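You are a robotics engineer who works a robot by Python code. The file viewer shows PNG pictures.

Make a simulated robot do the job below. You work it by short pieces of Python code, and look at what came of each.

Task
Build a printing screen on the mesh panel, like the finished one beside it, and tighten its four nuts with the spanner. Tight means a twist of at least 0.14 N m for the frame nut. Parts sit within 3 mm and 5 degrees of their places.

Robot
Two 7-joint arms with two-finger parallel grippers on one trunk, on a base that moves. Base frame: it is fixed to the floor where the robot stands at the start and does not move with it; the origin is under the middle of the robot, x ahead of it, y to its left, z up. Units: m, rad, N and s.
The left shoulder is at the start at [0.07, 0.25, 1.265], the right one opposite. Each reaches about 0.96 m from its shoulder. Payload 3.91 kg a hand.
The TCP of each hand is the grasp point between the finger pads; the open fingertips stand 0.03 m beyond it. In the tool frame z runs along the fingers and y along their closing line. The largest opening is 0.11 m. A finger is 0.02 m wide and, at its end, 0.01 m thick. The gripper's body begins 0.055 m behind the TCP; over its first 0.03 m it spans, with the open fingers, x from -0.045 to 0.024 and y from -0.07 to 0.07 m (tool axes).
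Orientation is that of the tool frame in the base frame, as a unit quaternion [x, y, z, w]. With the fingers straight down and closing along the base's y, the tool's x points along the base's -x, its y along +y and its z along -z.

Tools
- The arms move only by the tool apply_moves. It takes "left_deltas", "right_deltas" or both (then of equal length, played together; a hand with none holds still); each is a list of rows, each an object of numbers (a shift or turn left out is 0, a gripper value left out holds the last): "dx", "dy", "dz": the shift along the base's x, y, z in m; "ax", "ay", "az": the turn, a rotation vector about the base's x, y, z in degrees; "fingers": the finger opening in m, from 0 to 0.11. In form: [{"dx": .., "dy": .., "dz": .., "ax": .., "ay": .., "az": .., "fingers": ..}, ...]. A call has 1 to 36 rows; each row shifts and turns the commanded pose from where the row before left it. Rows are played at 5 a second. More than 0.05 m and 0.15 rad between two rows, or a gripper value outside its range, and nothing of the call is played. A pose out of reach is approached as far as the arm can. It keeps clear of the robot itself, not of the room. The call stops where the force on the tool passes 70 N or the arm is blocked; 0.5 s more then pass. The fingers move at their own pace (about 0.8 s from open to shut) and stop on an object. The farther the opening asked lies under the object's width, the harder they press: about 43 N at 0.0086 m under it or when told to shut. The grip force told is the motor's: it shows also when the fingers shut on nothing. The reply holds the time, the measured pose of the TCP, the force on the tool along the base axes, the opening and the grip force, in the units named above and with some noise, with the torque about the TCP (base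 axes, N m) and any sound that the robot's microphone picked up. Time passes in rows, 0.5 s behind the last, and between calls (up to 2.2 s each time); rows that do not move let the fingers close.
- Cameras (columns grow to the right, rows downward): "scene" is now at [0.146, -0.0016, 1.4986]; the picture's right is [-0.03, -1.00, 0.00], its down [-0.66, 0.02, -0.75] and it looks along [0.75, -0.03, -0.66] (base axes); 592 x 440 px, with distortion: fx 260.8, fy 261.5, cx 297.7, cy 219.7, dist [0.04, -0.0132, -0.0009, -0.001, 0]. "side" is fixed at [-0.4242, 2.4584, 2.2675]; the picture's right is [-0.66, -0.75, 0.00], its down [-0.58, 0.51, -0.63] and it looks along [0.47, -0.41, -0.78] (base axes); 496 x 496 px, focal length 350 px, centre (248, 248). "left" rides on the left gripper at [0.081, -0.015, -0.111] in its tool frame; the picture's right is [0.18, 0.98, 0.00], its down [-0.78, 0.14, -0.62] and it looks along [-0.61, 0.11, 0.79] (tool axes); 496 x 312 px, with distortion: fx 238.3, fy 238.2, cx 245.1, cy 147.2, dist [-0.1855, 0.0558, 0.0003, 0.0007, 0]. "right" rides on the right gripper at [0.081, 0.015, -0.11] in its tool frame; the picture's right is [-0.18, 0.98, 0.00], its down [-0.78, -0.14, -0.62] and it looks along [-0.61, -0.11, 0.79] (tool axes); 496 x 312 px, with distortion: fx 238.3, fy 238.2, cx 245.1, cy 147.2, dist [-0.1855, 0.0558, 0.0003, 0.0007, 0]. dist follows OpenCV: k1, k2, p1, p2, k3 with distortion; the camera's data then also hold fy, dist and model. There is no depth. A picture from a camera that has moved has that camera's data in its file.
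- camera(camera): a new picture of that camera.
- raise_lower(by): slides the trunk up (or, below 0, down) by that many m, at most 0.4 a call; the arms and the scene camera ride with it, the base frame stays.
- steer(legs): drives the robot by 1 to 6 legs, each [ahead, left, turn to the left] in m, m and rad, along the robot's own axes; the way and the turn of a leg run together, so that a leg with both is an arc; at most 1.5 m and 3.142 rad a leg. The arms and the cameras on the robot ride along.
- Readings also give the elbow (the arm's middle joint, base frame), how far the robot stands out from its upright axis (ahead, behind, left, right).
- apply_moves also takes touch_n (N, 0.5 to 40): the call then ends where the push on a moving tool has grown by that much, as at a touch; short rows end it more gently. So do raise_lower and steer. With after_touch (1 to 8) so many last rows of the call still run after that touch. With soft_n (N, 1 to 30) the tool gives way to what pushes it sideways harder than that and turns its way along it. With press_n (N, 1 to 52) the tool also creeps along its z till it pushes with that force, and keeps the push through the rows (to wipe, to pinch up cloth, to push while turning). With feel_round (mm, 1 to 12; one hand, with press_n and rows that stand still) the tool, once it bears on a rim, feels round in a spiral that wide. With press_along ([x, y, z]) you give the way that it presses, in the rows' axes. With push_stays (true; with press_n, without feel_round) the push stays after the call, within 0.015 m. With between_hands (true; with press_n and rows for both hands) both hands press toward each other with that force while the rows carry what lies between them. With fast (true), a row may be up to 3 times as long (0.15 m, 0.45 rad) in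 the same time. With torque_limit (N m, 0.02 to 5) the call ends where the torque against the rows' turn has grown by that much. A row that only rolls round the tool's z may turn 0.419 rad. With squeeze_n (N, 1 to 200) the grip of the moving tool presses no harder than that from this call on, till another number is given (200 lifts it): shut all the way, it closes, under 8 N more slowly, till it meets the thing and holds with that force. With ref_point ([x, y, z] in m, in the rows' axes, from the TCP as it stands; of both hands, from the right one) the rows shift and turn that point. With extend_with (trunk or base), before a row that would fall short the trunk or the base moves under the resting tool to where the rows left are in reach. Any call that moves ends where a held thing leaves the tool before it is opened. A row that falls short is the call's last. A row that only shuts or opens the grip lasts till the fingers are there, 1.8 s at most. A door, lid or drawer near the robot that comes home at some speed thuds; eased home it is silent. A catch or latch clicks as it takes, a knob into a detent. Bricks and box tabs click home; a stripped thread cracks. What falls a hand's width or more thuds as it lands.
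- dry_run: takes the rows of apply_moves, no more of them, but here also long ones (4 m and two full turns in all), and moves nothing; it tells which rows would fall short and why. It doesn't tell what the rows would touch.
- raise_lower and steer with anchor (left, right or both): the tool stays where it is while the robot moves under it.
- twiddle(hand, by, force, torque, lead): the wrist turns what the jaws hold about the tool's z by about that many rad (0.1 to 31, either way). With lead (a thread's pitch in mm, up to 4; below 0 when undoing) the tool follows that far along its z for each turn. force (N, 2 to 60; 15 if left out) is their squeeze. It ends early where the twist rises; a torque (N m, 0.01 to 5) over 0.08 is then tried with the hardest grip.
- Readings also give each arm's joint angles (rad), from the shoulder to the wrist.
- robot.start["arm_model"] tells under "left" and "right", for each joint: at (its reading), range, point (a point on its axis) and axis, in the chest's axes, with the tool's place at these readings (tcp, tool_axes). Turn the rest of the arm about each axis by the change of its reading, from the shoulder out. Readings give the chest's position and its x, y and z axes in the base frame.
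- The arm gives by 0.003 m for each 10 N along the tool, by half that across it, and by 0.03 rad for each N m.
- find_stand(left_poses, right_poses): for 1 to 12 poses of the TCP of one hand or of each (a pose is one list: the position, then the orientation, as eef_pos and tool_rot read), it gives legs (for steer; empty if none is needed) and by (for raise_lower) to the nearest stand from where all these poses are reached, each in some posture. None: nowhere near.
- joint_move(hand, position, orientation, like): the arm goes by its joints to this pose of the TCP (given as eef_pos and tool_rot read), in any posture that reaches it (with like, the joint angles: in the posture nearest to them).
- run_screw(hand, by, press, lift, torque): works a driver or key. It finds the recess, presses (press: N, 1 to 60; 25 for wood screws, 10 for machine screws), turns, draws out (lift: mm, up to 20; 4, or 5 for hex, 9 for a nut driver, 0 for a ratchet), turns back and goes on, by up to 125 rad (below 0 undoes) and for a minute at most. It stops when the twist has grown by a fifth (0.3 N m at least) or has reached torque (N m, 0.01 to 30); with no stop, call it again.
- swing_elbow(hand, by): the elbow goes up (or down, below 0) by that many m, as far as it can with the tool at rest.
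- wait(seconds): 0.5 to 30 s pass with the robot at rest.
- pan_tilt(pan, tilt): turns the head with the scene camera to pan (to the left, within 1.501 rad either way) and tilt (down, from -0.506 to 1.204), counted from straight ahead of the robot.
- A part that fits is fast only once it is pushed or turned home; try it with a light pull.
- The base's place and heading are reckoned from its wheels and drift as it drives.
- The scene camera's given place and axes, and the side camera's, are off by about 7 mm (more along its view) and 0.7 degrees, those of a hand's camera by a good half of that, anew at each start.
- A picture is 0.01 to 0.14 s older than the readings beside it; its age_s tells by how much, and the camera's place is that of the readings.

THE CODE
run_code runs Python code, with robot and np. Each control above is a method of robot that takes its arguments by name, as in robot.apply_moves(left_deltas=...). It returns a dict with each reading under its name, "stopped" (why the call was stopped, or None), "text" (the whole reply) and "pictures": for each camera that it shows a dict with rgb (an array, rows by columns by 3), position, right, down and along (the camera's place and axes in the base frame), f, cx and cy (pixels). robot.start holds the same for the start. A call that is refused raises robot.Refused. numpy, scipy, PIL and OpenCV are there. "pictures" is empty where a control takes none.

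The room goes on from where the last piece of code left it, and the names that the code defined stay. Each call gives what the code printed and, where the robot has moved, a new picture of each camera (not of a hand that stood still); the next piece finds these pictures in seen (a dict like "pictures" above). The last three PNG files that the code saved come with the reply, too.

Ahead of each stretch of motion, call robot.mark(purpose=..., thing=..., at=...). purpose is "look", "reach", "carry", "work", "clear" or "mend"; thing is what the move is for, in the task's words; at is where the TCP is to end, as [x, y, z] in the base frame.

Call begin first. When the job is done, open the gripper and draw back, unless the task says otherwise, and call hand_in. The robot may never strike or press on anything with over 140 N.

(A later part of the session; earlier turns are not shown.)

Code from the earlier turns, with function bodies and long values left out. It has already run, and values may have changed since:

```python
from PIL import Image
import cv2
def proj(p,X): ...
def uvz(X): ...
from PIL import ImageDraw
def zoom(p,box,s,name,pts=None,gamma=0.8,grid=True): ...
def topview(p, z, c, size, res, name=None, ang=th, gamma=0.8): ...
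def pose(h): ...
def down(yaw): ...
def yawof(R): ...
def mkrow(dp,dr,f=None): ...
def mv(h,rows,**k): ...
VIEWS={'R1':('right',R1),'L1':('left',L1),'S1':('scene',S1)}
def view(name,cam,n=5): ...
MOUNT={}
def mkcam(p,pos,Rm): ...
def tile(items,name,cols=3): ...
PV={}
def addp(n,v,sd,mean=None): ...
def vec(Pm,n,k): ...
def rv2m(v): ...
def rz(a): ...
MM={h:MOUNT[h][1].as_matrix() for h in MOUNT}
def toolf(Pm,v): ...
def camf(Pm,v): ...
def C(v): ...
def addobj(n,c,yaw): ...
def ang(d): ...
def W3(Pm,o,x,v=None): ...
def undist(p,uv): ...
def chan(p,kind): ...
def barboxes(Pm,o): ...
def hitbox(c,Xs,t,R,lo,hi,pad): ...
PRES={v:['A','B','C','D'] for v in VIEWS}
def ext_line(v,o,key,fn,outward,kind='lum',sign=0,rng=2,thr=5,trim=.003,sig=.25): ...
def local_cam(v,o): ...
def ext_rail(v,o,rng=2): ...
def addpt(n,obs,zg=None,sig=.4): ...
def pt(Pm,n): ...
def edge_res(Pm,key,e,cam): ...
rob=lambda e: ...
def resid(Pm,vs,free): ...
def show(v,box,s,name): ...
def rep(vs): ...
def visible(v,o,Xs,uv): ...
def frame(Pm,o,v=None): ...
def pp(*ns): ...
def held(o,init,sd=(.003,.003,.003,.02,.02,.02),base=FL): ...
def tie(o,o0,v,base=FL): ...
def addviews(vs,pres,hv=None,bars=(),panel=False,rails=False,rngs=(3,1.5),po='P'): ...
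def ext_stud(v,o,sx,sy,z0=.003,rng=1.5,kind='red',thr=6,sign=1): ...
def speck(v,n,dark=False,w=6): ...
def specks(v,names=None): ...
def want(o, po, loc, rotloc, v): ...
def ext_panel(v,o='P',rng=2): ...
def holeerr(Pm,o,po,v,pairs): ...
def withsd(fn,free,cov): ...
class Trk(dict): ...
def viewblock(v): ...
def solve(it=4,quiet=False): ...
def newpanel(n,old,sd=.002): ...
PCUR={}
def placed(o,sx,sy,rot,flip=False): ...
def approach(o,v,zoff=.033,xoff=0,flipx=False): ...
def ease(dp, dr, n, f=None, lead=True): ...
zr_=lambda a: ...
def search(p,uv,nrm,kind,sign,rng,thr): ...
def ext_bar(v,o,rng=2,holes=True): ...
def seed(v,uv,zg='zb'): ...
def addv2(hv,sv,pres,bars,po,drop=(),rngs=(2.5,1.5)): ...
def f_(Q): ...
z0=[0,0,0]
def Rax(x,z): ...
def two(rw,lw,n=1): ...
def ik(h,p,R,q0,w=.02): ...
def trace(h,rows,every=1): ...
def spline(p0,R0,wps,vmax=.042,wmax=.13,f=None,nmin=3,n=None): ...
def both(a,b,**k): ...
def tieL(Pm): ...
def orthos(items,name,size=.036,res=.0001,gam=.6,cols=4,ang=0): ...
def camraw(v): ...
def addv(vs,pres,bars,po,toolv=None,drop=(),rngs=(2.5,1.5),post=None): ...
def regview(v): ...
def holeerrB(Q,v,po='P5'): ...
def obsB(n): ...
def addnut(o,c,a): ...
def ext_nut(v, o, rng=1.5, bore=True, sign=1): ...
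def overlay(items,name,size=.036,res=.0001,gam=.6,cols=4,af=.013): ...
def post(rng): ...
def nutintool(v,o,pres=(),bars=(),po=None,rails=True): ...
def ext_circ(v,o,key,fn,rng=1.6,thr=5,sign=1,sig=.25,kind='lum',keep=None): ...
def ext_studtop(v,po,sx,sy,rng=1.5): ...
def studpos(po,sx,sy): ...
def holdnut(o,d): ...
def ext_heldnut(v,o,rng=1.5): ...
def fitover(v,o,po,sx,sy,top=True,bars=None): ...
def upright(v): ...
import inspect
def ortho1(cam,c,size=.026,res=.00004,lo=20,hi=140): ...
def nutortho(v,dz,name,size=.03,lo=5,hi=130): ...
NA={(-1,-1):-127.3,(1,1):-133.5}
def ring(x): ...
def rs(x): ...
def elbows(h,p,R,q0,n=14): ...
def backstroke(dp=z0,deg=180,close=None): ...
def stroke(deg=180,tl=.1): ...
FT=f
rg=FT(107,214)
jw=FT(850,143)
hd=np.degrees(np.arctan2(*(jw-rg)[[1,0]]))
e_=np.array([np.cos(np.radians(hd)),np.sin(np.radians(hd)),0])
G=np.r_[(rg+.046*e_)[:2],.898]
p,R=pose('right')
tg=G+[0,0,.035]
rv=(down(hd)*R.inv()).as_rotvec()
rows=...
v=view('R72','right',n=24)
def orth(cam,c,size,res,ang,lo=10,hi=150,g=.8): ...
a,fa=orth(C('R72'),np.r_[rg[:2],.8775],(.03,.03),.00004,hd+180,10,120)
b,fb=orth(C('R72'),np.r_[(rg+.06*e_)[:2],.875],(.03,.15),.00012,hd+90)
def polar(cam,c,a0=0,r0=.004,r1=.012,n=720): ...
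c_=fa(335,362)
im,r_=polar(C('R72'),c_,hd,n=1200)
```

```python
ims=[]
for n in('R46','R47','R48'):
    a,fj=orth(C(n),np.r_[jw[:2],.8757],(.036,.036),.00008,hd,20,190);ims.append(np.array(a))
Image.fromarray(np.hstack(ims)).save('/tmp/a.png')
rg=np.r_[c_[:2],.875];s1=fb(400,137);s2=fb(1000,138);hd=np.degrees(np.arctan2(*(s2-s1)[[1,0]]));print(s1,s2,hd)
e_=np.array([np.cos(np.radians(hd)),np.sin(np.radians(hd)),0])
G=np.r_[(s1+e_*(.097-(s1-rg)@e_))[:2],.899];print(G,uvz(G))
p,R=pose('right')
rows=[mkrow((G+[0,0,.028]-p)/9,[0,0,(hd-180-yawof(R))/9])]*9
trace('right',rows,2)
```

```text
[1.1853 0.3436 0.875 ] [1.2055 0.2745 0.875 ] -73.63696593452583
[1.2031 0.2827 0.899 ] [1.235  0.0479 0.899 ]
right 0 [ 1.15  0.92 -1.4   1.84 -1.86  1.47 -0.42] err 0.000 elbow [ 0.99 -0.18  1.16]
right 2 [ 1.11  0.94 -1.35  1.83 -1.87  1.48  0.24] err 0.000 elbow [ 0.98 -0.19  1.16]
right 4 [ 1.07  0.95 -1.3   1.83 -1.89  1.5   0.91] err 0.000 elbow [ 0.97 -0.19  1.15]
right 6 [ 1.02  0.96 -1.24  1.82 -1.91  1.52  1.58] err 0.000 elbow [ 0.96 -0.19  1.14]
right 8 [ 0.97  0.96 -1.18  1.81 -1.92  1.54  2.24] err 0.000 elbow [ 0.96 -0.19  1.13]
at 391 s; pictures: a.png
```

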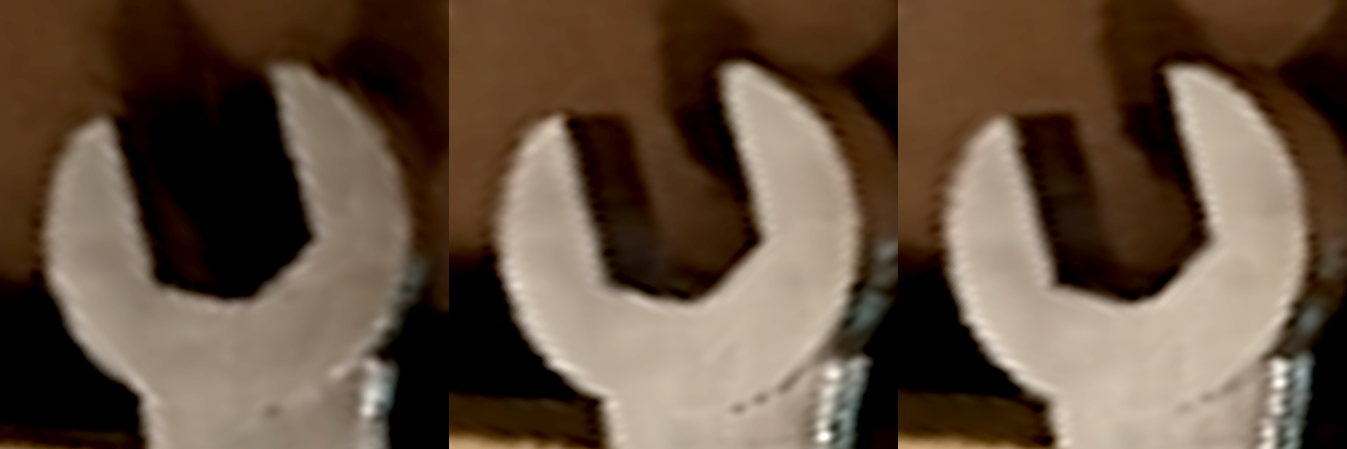

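```python
robot.mark(purpose='reach',thing='spanner',at=[float(x) for x in G])
mv('right',rows)
v=view('R73','right',n=12);zoom(v,(0,0,496,312),2,'/tmp/a.png',grid=False)
PCUR['R73']=None;PRES['R73']=[];regview('R73')
for rng in (3,1.5):
    for q in 'QS': ext_rail('R73',q,rng)
    specks('R73');solve(quiet=True)
rep(['R73'])
b,fb=orth(C('R73'),np.r_[G[:2]+.02*e_[:2],.8755],(.04,.11),.0001,hd+90,20,190);b.save('/tmp/b.png')
```

```text
Traceback (most recent call last):
  File "code114", line 2, in <module>
    mv('right',rows)
    ~~^^^^^^^^^^^^^^
  File "code9", line 33, in mv
    r=upd(robot.apply_moves(**{h+'_deltas':rows},**k)); brief(r,h); return r
          ~~~~~~~~~~~~~~~~~^^^^^^^^^^^^^^^^^^^^^^^^^^
Refused: row 1 steps farther than a row can; nothing moved
at 391 s; pictures: scene, side
```

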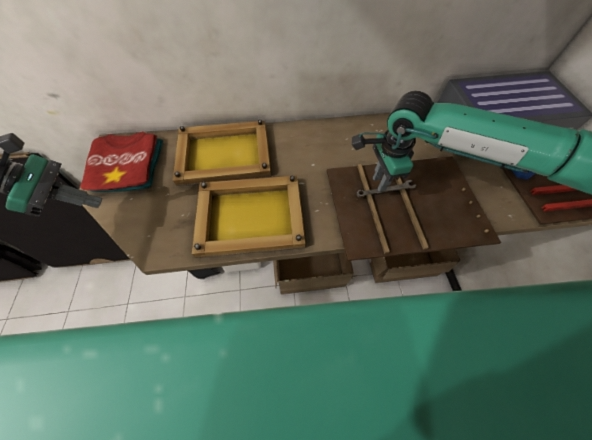

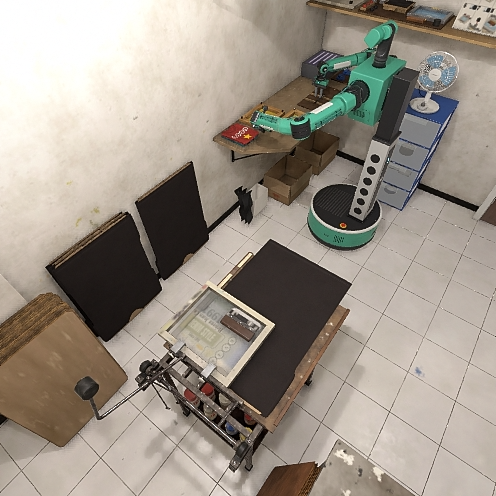

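```python
p,R=pose('right');w=np.array([.5,1,1,1,1,1,1,1,1,.5]);w/=w.sum()
rows=[mkrow((G+[0,0,.028]-p)*a,[0,0,(hd-180-yawof(R))*a]) for a in w]
mv('right',rows,fast=True)
v=view('R73','right',n=12);zoom(v,(0,0,496,312),2,'/tmp/a.png',grid=False)
PCUR['R73']=None;PRES['R73']=[];regview('R73')
for rng in (3,1.5):
    for q in 'QS': ext_rail('R73',q,rng)
    specks('R73');solve(quiet=True)
rep(['R73'])
b,fb=orth(C('R73'),np.r_[G[:2]+.02*e_[:2],.8755],(.04,.11),.0001,hd+90,20,190);b.save('/tmp/b.png')
```

```text
right t 393.2 pos [1.2007 0.2848 0.9257] yaw -253.58 z [ 0.0016 -0.0012 -1.    ] F [-0.4, 0.6, -0.1] T [0.0, -0.03, 0.0] w 0.0277 g 0.2 j [0.995, 0.979, -1.197, 1.833, -1.902, 1.538, 2.26] elb [0.9729, -0.0118, 1.137] STOP None
["right joints allow a turn about the tool's z of: [0.698, -5.236]"]
R73 [-0.23  0.87  0.38] [ 0.   -0.   -0.05] Q.r1:46:0.01/0.15 S.r1:71:0.10/0.34
at 393 s; pictures: scene, right, side, a.png, b.png
```

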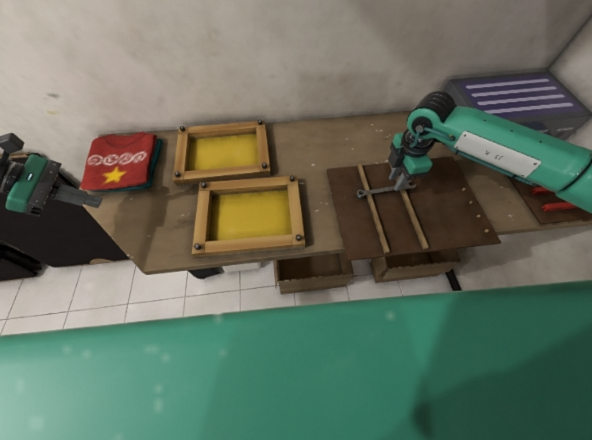

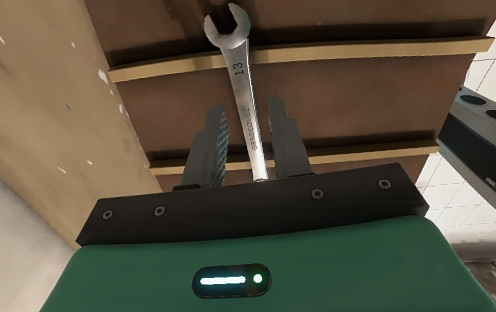

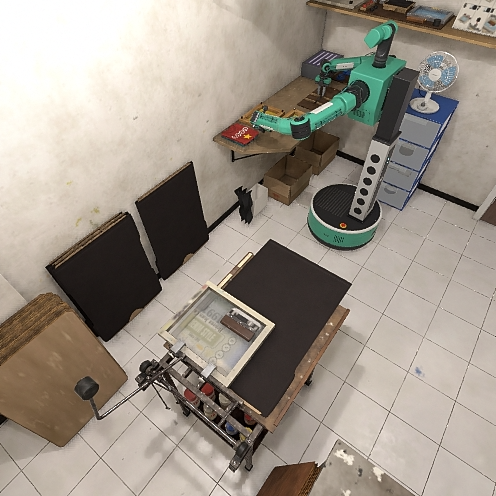

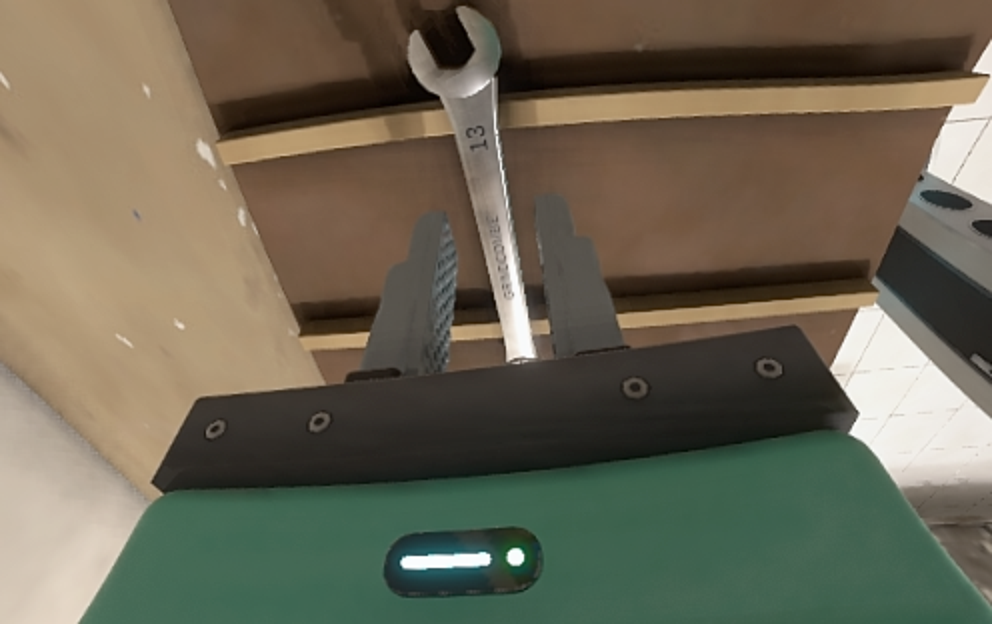

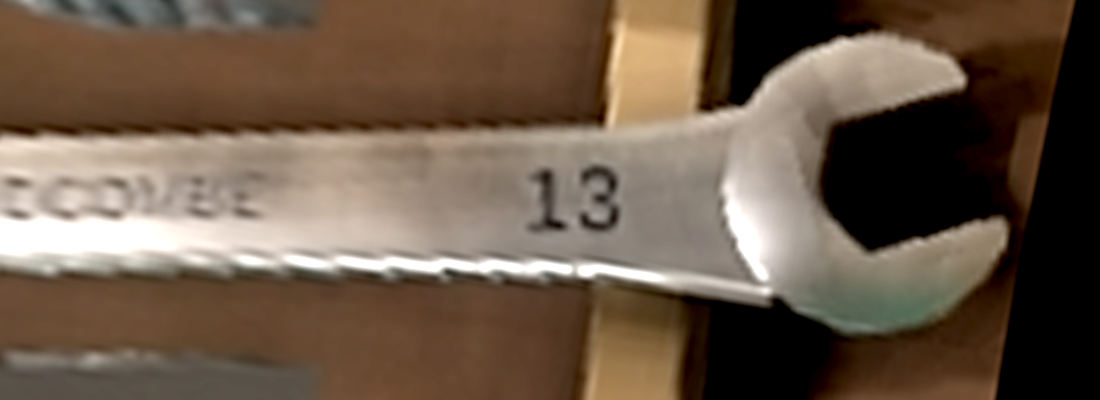

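```python
G2=np.r_[fb(420,202)[:2],.899];t,R_=toolf(PV,'R73');dp=G2-t;print(dp)
mv('right',ease(dp*[.85,.85,1],np.zeros(3),5,f=.026))
v=view('R74','right',n=12)
PCUR['R74']=None;PRES['R74']=[];regview('R74')
for rng in (3,1.5):
    for q in 'QS': ext_rail('R74',q,rng)
    specks('R74');solve(quiet=True)
rep(['R74']);t,R_=toolf(PV,'R74');print((G2-t)@R_*1e3,t)
b,fb=orth(C('R74'),np.r_[t[:2]+.02*e_[:2],.8755],(.04,.11),.0001,hd+90,20,190);b.save('/tmp/b.png')
```

```text
[ 0.004  -0.0089 -0.0276]
right t 394.5 pos [1.2044 0.277  0.899 ] yaw -253.58 z [ 0.0008 -0.0056 -1.    ] F [0.1, -0.4, 0.1] T [0.01, -0.02, 0.01] w 0.0257 g 0.1 j [0.958, 0.974, -1.211, 1.789, -1.932, 1.489, 2.229] elb [0.9672, -0.0117, 1.1256] STOP None
["right joints allow a turn about the tool's z of: [0.873, -5.236]"]
R74 [ 0.13 -0.32  0.26] [ 0.01 -0.03 -0.03] Q.r1:3:-0.08/0.11 S.r1:69:0.01/0.32
[ 1.5054 -0.1913 -0.1768] [1.2043 0.2773 0.8988]
at 394 s; pictures: scene, right, side, b.png
```

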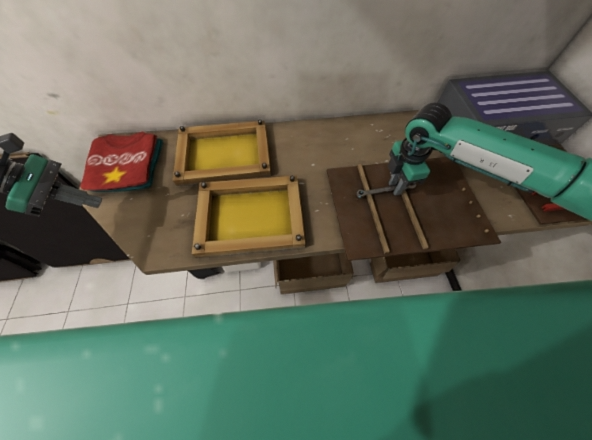

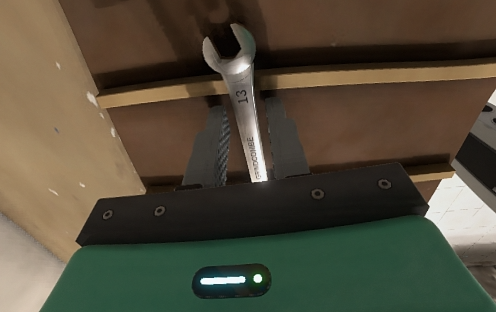

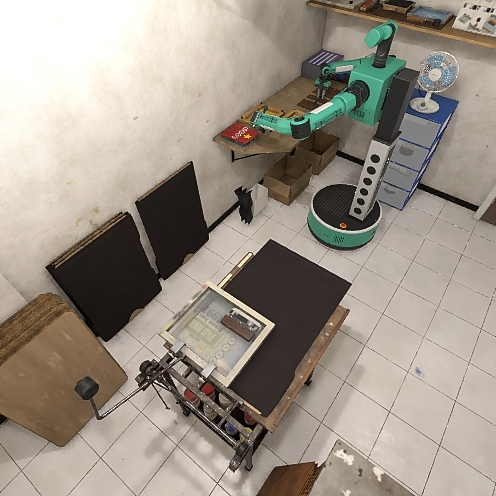

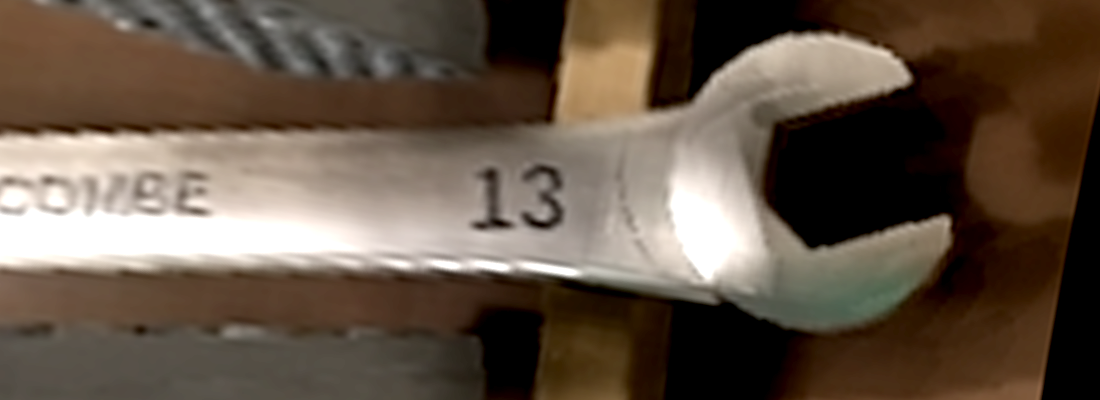

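```python
mv('right',[mkrow(z0,z0,0.0)],squeeze_n=200)
SPP=pose('right')
v=view('R75','right',n=20)
def toolcam(v):
    # camera in the tool frame, flipped so that z is up (x kept, y and z negated)
    h,p=VIEWS[v];m=vec(PV,'m'+h,6);F=np.diag([1.,-1,-1]);return mkcam(p,F@(MOUNT[h][0]+m[:3]),F@rv2m(m[3:])@MM[h])
a,fj=orth(toolcam('R75'),np.array([.049,0,-.0232]),(.036,.036),.00005,0,10,200);a.save('/tmp/a.png')
```

```text
right t 395.0 pos [1.2043 0.2767 0.8991] yaw -253.49 z [-0.0036 -0.0048 -1.    ] F [-0.1, 0.5, -0.8] T [0.04, 0.01, -0.02] w 0.0135 g 43.7 j [0.958, 0.974, -1.211, 1.789, -1.93, 1.491, 2.229] elb [0.9693, -0.0115, 1.1276] STOP None
["right joints allow a turn about the tool's z of: [0.873, -5.236]"]
at 395 s; pictures: scene, right, side, a.png
```

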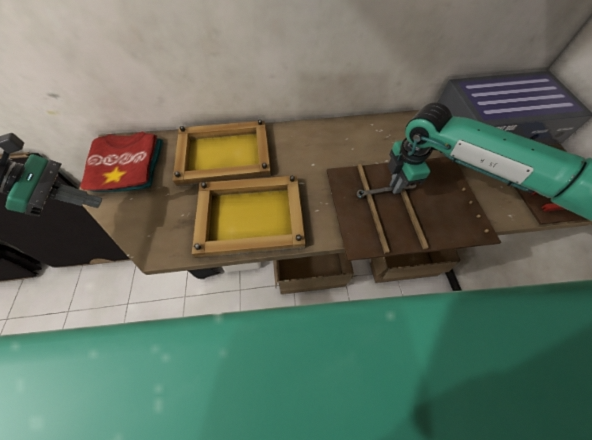

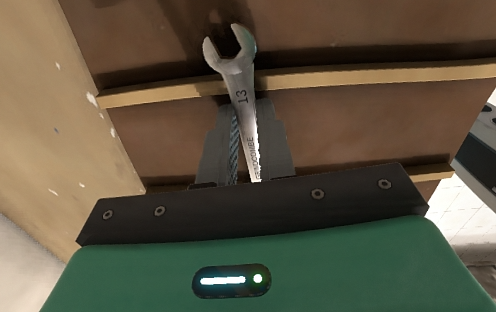

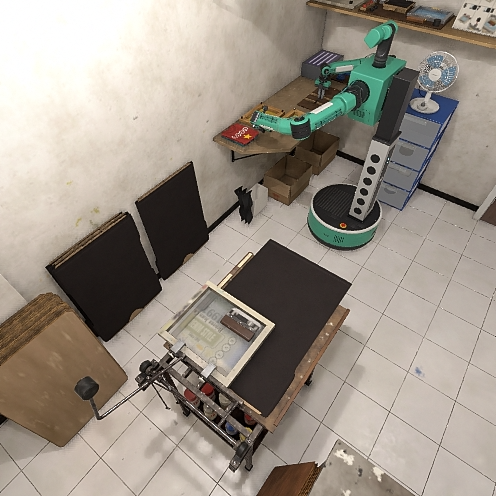

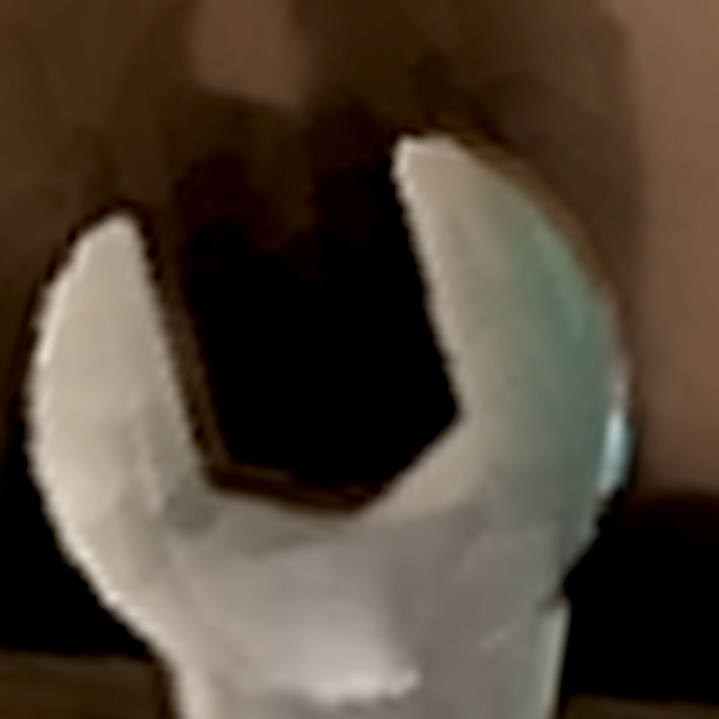

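```python
from scipy.ndimage import gaussian_filter1d
ZJ=-.0232
def samp(cam,X):
    uv=proj(cam,X.reshape(-1,3)).reshape(X.shape[:-1]+(2,)).astype(np.float32)
    return cv2.remap(cam['rgb'].astype(np.float32),uv[...,0],uv[...,1],cv2.INTER_CUBIC)
def edgefit(cam,c,t,n,ts,rng=.0009):
    # offsets along n of the strongest edge at c+ts*t
    o=np.linspace(-rng-.0006,rng+.0006,81);im=samp(cam,c+ts[:,None,None]*t+o[None,:,None]*n)
    g=np.linalg.norm(gaussian_filter1d(im,6,axis=1,order=1,mode='nearest'),axis=2);g[:,np.abs(o)>rng]=0
    i=g.argmax(1);return o[i],g.max(1)/(o[1]-o[0])*1e-3
def uvec(a): a=np.radians(a);return np.array([np.cos(a),np.sin(a),0.])
def fitjaw(v,J):
    cam=toolcam(v);c,a,w=J;t=uvec(a);n=uvec(a+90);ts=np.linspace(-.002,.008,16);out=[]
    for s_ in(1,-1):
        o,g=edgefit(cam,c+s_*w/2*n,t,n,ts);k=np.abs(o-np.median(o))<.0004;b=np.polyfit(ts[k],o[k],1);out.append((b[0],b[1]+b[0]*.003,np.std(o[k]-np.polyval(b,ts[k])),k.sum()))
    out=np.array(out);da=out[:,0].mean();c2=c+n*(out[:,1].mean()-.003*da)
    print('jaw',(c2*1e3).round(2),'ang %.2f'%(a+np.degrees(da)),'w %.2f'%((w+out[0,1]-out[1,1])*1e3),'sl',np.degrees(out[:,0]).round(1),'rms',(out[:,2]*1e3).round(2),out[:,3])
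    return c2,a+np.degrees(da),w+out[0,1]-out[1,1]
JAW=(np.array([.0482,.00225,ZJ]),15.,.01345)
for i in range(2): JAW=fitjaw('R75',JAW)
pp('zp','hs','nh','af');print(studpos('P9',-1,1),PV['zp']+.024)
def jawpose(nut,a,ahead=.0015,J=None):
    # TCP place (xy) and yaw for the jaw's axis at heading a
    c,ja,w=J or JAW;yaw=a-ja-180;q=c*[1,1,0]+ahead*uvec(ja)
    return nut-rz(np.radians(yaw+180))@q,yaw
p,R=pose('right');nut=studpos('P9',-1,1)+[-.0005,0,0]
tg,yw=jawpose(nut,NA[(-1,1)]+180);tg[2]=.929;print(tg,yw)
rv=zr_(yw-yawof(R))
rows=spline(p,R,[(p+[0,0,.025],[0,0,0]),(p+[-.04,.04,.055],rv*.2),(tg+[0.03,-.035,.018],rv*.85),(tg,rv)],f=None,vmax=.04)
print(len(rows),np.degrees(rv));trace('right',rows,3)
```

```text
jaw [ 48.18   2.34 -23.2 ] ang 14.77 w 13.35 sl [ 0.  -0.5] rms [0.04 0.07] [16. 16.]
jaw [ 48.18   2.34 -23.2 ] ang 14.69 w 13.36 sl [ 0.2 -0.4] rms [0.03 0.07] [16. 16.]
{'zp': (852.81, 0.22), 'hs': (34.78, 0.32), 'nh': (11.37, 0.14), 'af': (13.08, 0.05)}
[1.0195 0.5382 0.8876] 0.8768069441644047
[0.979  0.5087 0.929 ] -146.79192986199308
19 [  0.       0.     106.6962]
right 0 [ 0.98  0.97 -1.2   1.79 -1.91  1.52  2.23] err 0.000 elbow [ 0.95 -0.2   1.14]
right 3 [ 1.03  0.97 -1.21  1.92 -1.89  1.58  2.07] err 0.000 elbow [ 0.96 -0.19  1.15]
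right 6 [ 1.04  0.92 -1.26  2.03 -1.91  1.6   1.89] err 0.000 elbow [ 0.97 -0.18  1.14]
right 9 [ 1.05  0.85 -1.32  2.12 -1.94  1.63  1.73] err 0.000 elbow [ 0.99 -0.16  1.13]
right 12 [ 1.06  0.74 -1.38  2.19 -1.97  1.65  1.58] err 0.000 elbow [ 1.02 -0.13  1.12]
right 15 [ 1.08  0.62 -1.45  2.22 -2.    1.67  1.42] err 0.000 elbow [ 1.05 -0.09  1.11]
right 18 [ 1.08  0.51 -1.53  2.21 -2.04  1.66  1.26] err 0.000 elbow [ 1.07 -0.06  1.1 ]
at 395 s; pictures: none, as the robot has not moved
```

```python
robot.mark(purpose='carry',thing='spanner',at=[float(tg[0]),float(tg[1]),.910])
mv('right',rows)
v=view('R76','right',n=16);s=view('S76','scene',n=6)
JAW=fitjaw('R76',JAW)
ZN=.8882
def nutz(v): return ZN-VIEWS[v][1]['st']['right_eef_pos'][2]
a,fj=orth(toolcam('R76'),np.array([.049,0,nutz('R76')]),(.036,.036),.00005,0,10,200);a.save('/tmp/a.png')
```

```text
right t 399.3 pos [0.9796 0.5094 0.9299] yaw -146.75 z [ 0.0046  0.0056 -1.    ] F [-0.7, -0.3, -1.0] T [0.0, 0.0, 0.0] w 0.0135 g 43.0 j [1.082, 0.52, -1.518, 2.227, -2.032, 1.667, 1.267] elb [1.0601, 0.1485, 1.0894] STOP None
["right joints allow a turn about the tool's z of: [1.92, -4.538]"]
jaw [ 48.28   1.95 -23.2 ] ang 13.99 w 12.44 sl [ 0.  -1.4] rms [0.   0.08] [ 9. 16.]
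at 399 s; pictures: scene, right, side, a.png
```

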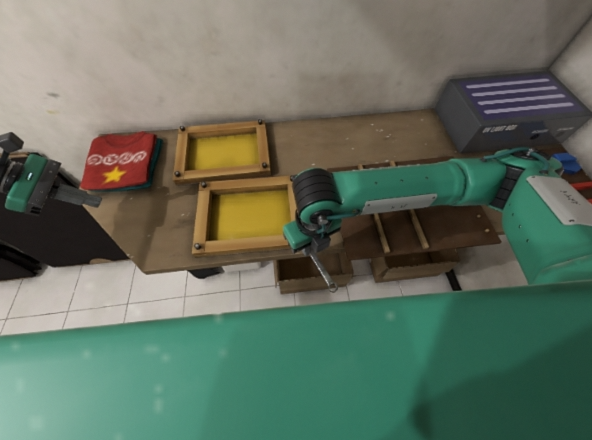

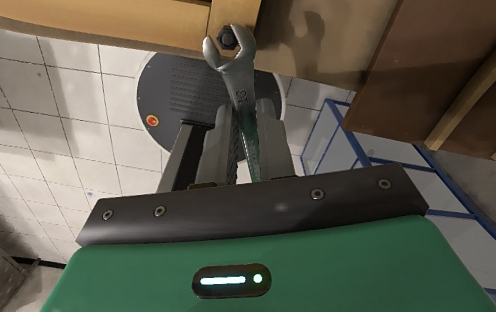

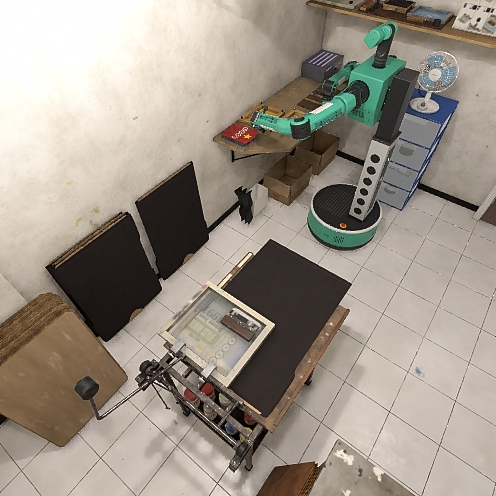

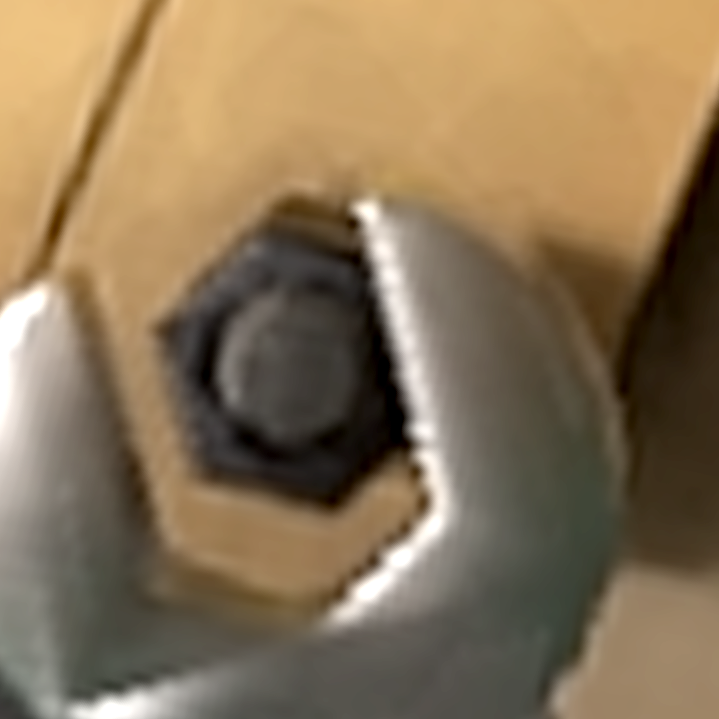

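```python
JAW=(np.array([.0482,.00225,ZJ]),15.,.01345)
for i in range(2): JAW=fitjaw('R75',JAW)
def fitnut(v,c0,a0,z=None,sides=(90,150,210),file='/tmp/a.png',rng=.0009,quiet=False):
    cam=toolcam(v);z=nutz(v) if z is None else z;c=np.r_[c0[:2],z];a=a0;ts=np.linspace(-.0024,.0024,9)
    for it in range(3):
        A=[];b=[];pts=[]
        for s_ in sides:
            n=uvec(a+s_);t=uvec(a+s_+90);o,g=edgefit(cam,c+.0065*n,t,n,ts,rng if it==0 else .0005)
            for oo,tt,gg in zip(o,ts,g):
                if abs(oo-np.median(o))<.0004: A.append([n[0],n[1],-tt,1]);b.append(oo);pts.append(c+(.0065+oo)*n+tt*t)
        A=np.array(A)/.0001;b=np.array(b)/.0001;A=np.vstack([A,[0,0,0,1/.00003],[0,0,1/.1,0]]);b=np.r_[b,0,0]
        x=np.linalg.lstsq(A,b,rcond=None)[0];c=c+[x[0],x[1],0];a+=np.degrees(x[2]);rms=np.std(A@x-b)*.1
    jc,ja,jw_=JAW;d=c-jc;al=d@uvec(ja);lat=d@uvec(ja+90)
    if not quiet: print(v,'nut ahead %.2f left %.2f ang %.2f dr %.2f rms %.2f n %d gap %.1f'%(al*1e3,lat*1e3,a-ja,x[3]*1e3,rms,len(pts),(ZJ-.0055-z)*1e3))
    if file:
        cc=np.array([.049,0,z]);im,f=orth(cam,cc,(.036,.036),.00005,0,10,200);dr_=ImageDraw.Draw(im);m_=im.width/2
        def dot(X,col):
            o=cam['position'];X=o+(X-o)*(z-o[2])/(X[2]-o[2]);x_=m_-(X[1]-cc[1])/.00005;y_=m_-(X[0]-cc[0])/.00005;dr_.ellipse([x_-2,y_-2,x_+2,y_+2],fill=col)
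        for X in pts: dot(X,'red')
        for k in range(6): dot(c+uvec(a+60*k)*.0075,'cyan')
        dot(c,'cyan')
        for s_ in(1,-1):
            for tt in np.linspace(-.00375,.01,8): dot(jc+s_*jw_/2*uvec(ja+90)+tt*uvec(ja),'lime')
        im.save(file)
    return c,a
c,a=fitnut('R76',fj(293,365),15)
```

```text
jaw [ 48.18   2.34 -23.2 ] ang 14.77 w 13.35 sl [ 0.  -0.5] rms [0.04 0.07] [16. 16.]
jaw [ 48.18   2.34 -23.2 ] ang 14.69 w 13.36 sl [ 0.2 -0.4] rms [0.03 0.07] [16. 16.]
R76 nut ahead 0.45 left 0.79 ang 0.30 dr 0.01 rms 0.08 n 24 gap 13.0
at 399 s; pictures: a.png
```

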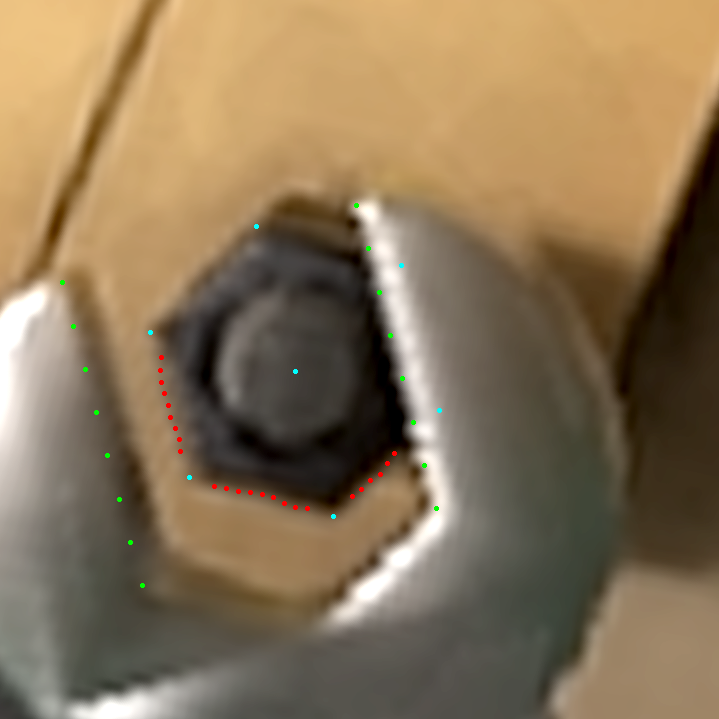

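```python
FLP=np.diag([1.,-1,-1])
def toward(c,a,ahead=.0015,gap=None,k=1.):
    jc,ja,_=JAW;R=pose('right')[1].as_matrix();d=(c-jc-ahead*uvec(ja))*[k,k,0]
    if gap is not None: d[2]=-((ZJ-.0055-c[2])-gap)
    return R@FLP@d,a-ja
def jawref(ahead=.0015):
    jc,ja,_=JAW;R=pose('right')[1].as_matrix();return [float(x) for x in R@FLP@(jc+ahead*uvec(ja)-[0,0,.003])]
dp,da=toward(c,a,gap=.003,k=.9);print(dp,da)
mv('right',ease(dp,np.zeros(3),3))
v=view('R77','right',n=16);c,a=fitnut('R77',JAW[0]+.0015*uvec(15),15,rng=.0012)
```

```text
[-0.0011 -0.0002 -0.01  ] 0.29723856547345484
right t 400.2 pos [0.9795 0.51   0.9174] yaw -146.90 z [ 0.0027  0.005  -1.    ] F [-0.4, 0.1, -1.2] T [0.03, 0.0, 0.03] w 0.0135 g 42.7 j [1.066, 0.52, -1.534, 2.215, -2.058, 1.653, 1.26] elb [1.0526, 0.1456, 1.0889] STOP None
["right joints allow a turn about the tool's z of: [1.92, -4.538]"]
R77 nut ahead 0.59 left -0.23 ang -1.96 dr 0.04 rms 0.11 n 23 gap 0.5
at 400 s; pictures: scene, right, side, a.png
```

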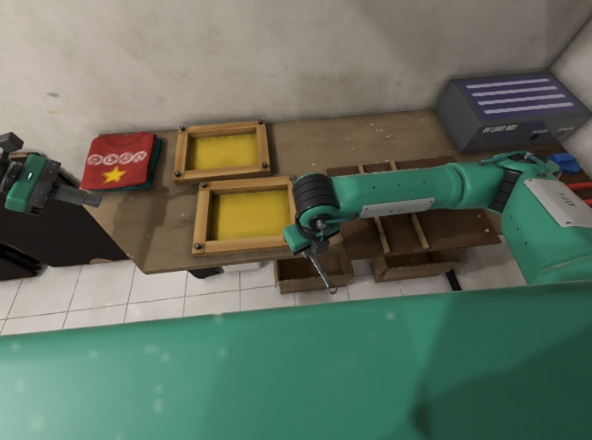

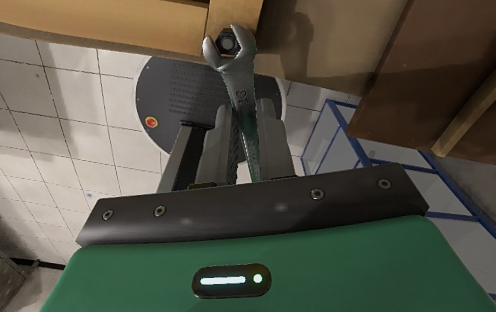

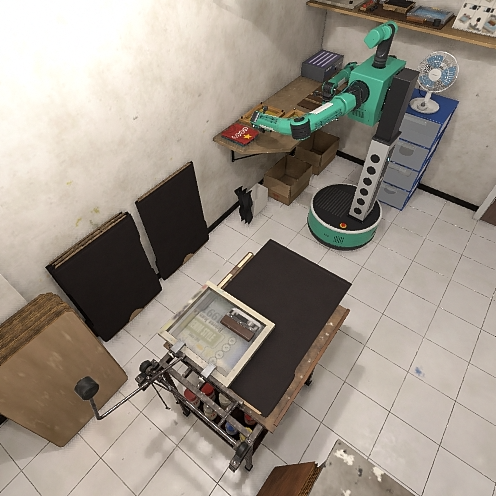

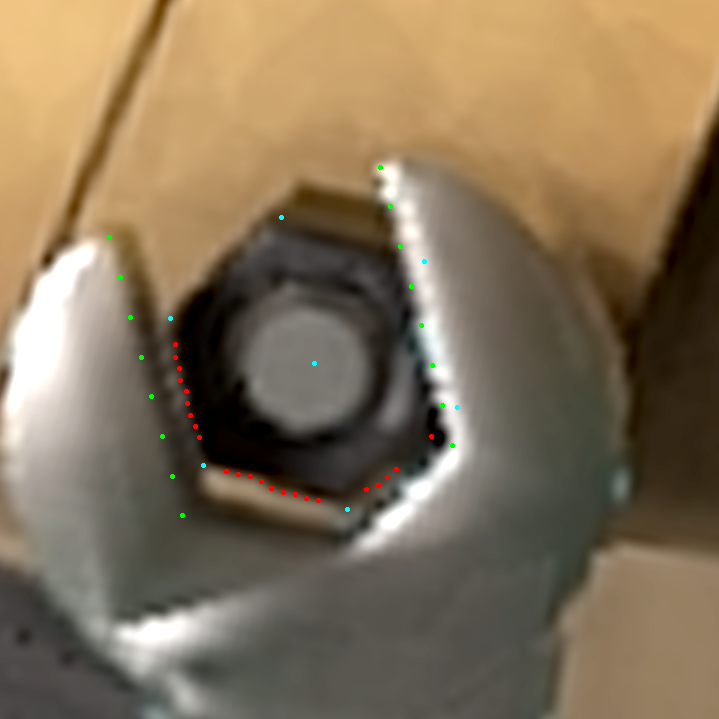

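```python
R=pose('right')[1].as_matrix();back=-R@FLP@uvec(15)
r=mv('right',[mkrow(back*[.0006,.0006,0],z0)]+[mkrow(z0,z0)]*3,press_n=2,push_stays=True)
v=view('R78','right',n=16);c,a=fitnut('R78',JAW[0]+.001*uvec(15),15)
```

```text
right t 401.2 pos [0.9787 0.5098 0.916 ] yaw -146.90 z [ 0.0065  0.0061 -1.    ] F [0.9, -0.5, 1.6] T [0.09, -0.09, -0.02] w 0.0135 g 42.6 j [1.065, 0.522, -1.536, 2.215, -2.065, 1.649, 1.26] elb [1.0544, 0.1461, 1.0858] STOP None
["right joints allow a turn about the tool's z of: [1.92, -4.538]"]
R78 nut ahead 1.10 left 0.14 ang 1.22 dr -0.19 rms 0.26 n 26 gap -0.9
at 401 s; pictures: scene, side, a.png
```

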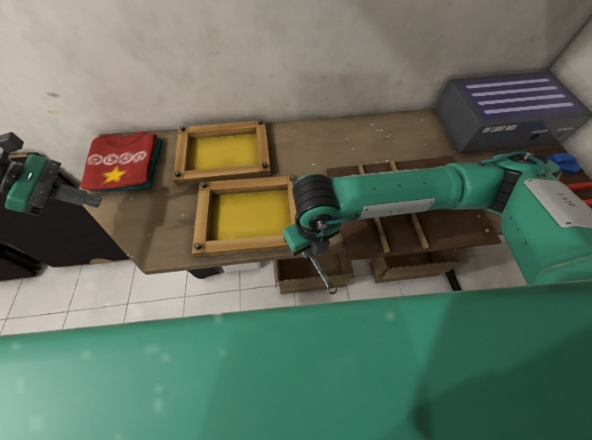

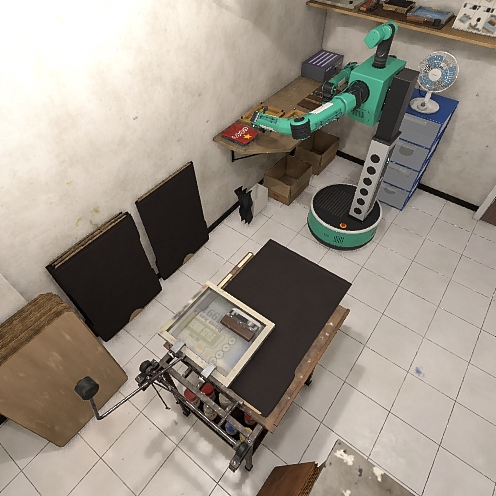

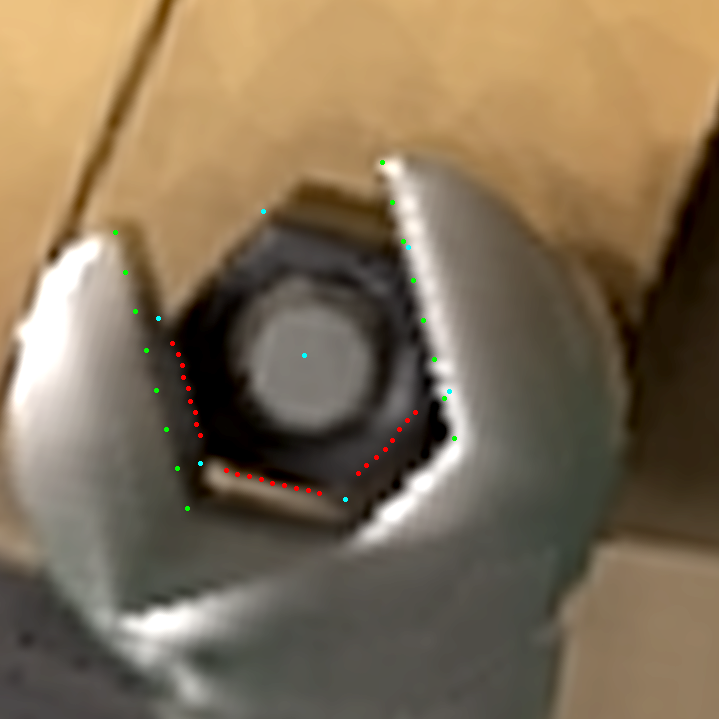

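```python
lf=R@FLP@uvec(105)*[1,1,0]
r=mv('right',[mkrow(lf*.00025,z0)]*3+[mkrow(z0,z0)]*1,press_n=2,push_stays=True)
v=view('R79','right',n=16);c,a=fitnut('R79',JAW[0]+.001*uvec(15),15)
```

```text
right t 402.2 pos [0.9777 0.5103 0.9157] yaw -146.90 z [ 0.0046  0.0055 -1.    ] F [0.2, 0.2, 1.5] T [0.02, -0.06, 0.03] w 0.0135 g 42.8 j [1.063, 0.52, -1.538, 2.217, -2.065, 1.651, 1.264] elb [1.0534, 0.147, 1.0836] STOP None
["right joints allow a turn about the tool's z of: [1.92, -4.538]"]
R79 nut ahead -0.51 left -0.78 ang 0.44 dr -0.08 rms 0.14 n 25 gap -1.2
at 402 s; pictures: scene, side, a.png
```

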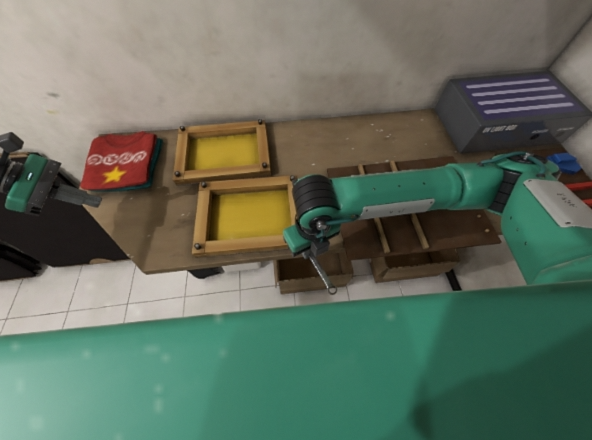

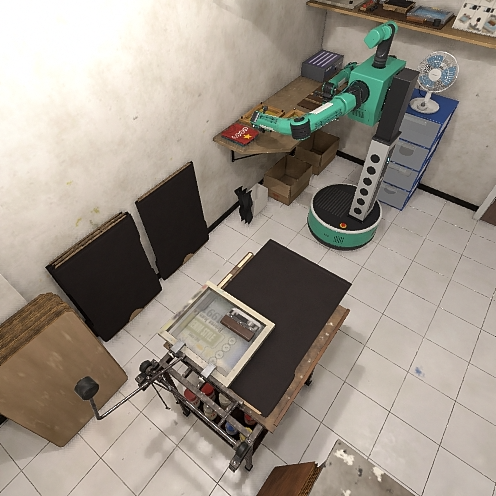

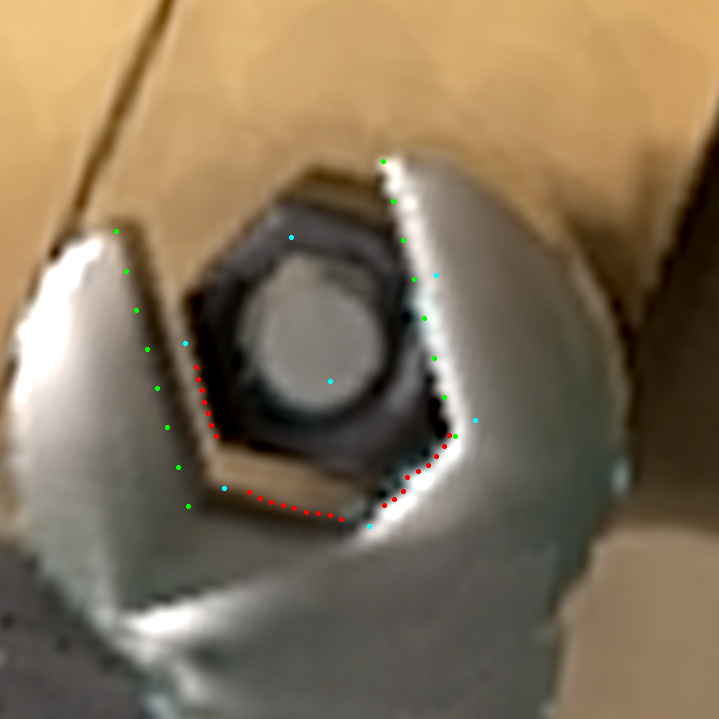

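```python
r=mv('right',[mkrow(-lf*.00015,z0)]*6+[mkrow(z0,z0)]*1,press_n=2.5,push_stays=True)
v=view('R80','right',n=16);c,a=fitnut('R80',JAW[0]+.0018*uvec(15),15,rng=.0007)
```

```text
right t 403.8 pos [0.9781 0.5096 0.9169] yaw -146.75 z [ 0.0046  0.0056 -1.    ] F [-0.5, 0.4, 1.2] T [0.09, -0.06, 0.05] w 0.0135 g 42.9 j [1.063, 0.52, -1.538, 2.215, -2.066, 1.649, 1.26] elb [1.0557, 0.1476, 1.0829] STOP None
["right joints allow a turn about the tool's z of: [1.92, -4.538]"]
R80 nut ahead 0.76 left -0.16 ang -1.86 dr -0.14 rms 0.22 n 24 gap 0.0
at 404 s; pictures: scene, side, a.png
```

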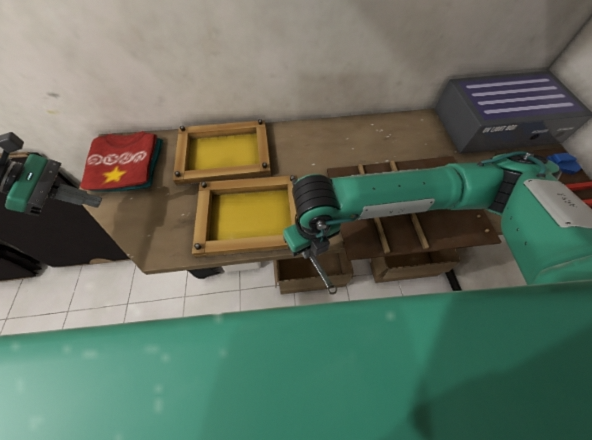

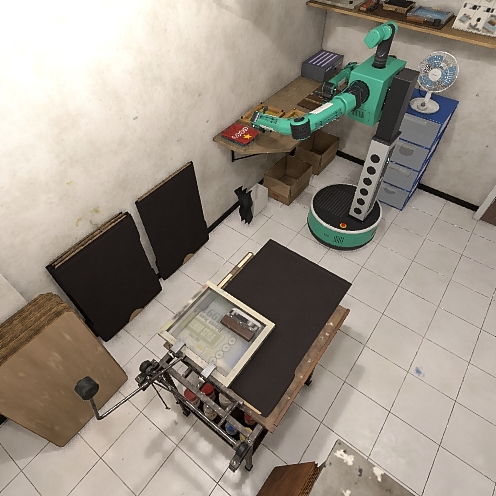

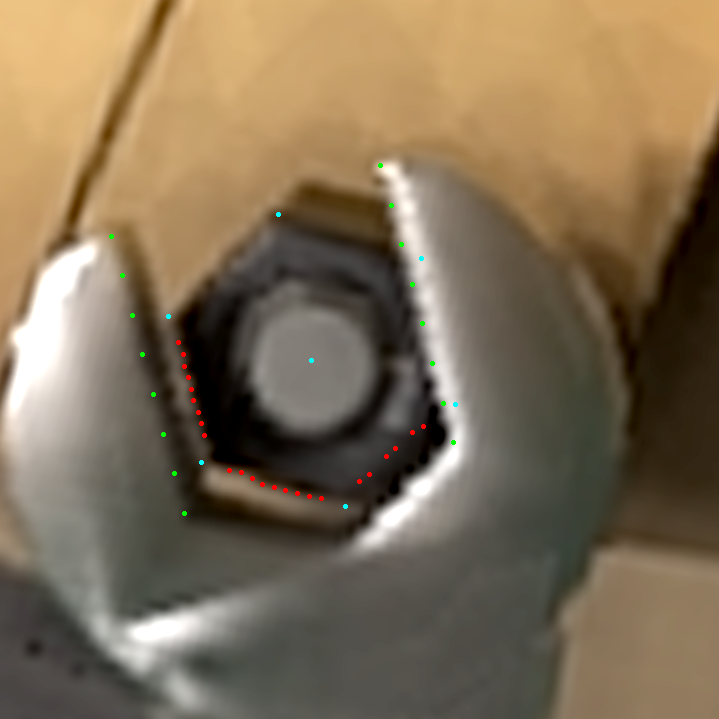

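```python
import matplotlib
def prof(v,al0,al1,z=-.0287):
    cam=toolcam(v);jc,ja,_=JAW;o=np.linspace(-.009,.009,361);ts=np.linspace(al0,al1,12)
    X=np.r_[jc[:2],z]+ts[:,None,None]*uvec(ja)+o[None,:,None]*uvec(ja+90);return o,samp(cam,X).mean(0)
def plotp(items,file):
    im=Image.new('RGB',(1440,600),'white');d=ImageDraw.Draw(im)
    for k in range(-9,10): d.line([720-k*80,0,720-k*80,600],fill='#ddd');d.text((722-k*80,2),str(k),fill='black')
    for i,((v,a0,a1),col) in enumerate(zip(items,['red','green','blue','black','orange','purple'])):
        o,p_=prof(v,a0,a1);d.line([(720-x*8e4,600-3*y) for x,y in zip(o,p_[:,0])],fill=col);d.text((300+100*i,20),v,fill=col)
    im.save(file)
plotp([(n,-.002,.003) for n in('R77','R78','R79','R80')]+[('R79',.007,.009),('R76',-.003,-.001)],'/tmp/a.png')
```

```text
Traceback (most recent call last):
  File "code125", line 1, in <module>
    import matplotlib
ModuleNotFoundError: No module named 'matplotlib'
at 404 s; pictures: none, as the robot has not moved
```

```python
def prof(v,al0,al1,z=-.0287):
    cam=toolcam(v);jc,ja,_=JAW;o=np.linspace(-.009,.009,361);ts=np.linspace(al0,al1,12)
    X=np.r_[jc[:2],z]+ts[:,None,None]*uvec(ja)+o[None,:,None]*uvec(ja+90);return o,samp(cam,X).mean(0)
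def plotp(items,file):
    im=Image.new('RGB',(1440,600),'white');d=ImageDraw.Draw(im)
    for k in range(-9,10): d.line([720-k*80,0,720-k*80,600],fill='#ddd');d.text((722-k*80,2),str(k),fill='black')
    for i,((v,a0,a1),col) in enumerate(zip(items,['red','green','blue','black','orange','purple'])):
        o,p_=prof(v,a0,a1);d.line([(720-x*8e4,600-3*y) for x,y in zip(o,p_[:,0])],fill=col);d.text((300+100*i,20),v,fill=col)
    im.save(file)
plotp([(n,-.001,.003) for n in('R77','R78','R79','R80')]+[('R79',.007,.009),('R76',-.002,.002)],'/tmp/a.png')
```

```text
at 404 s; pictures: a.png
```

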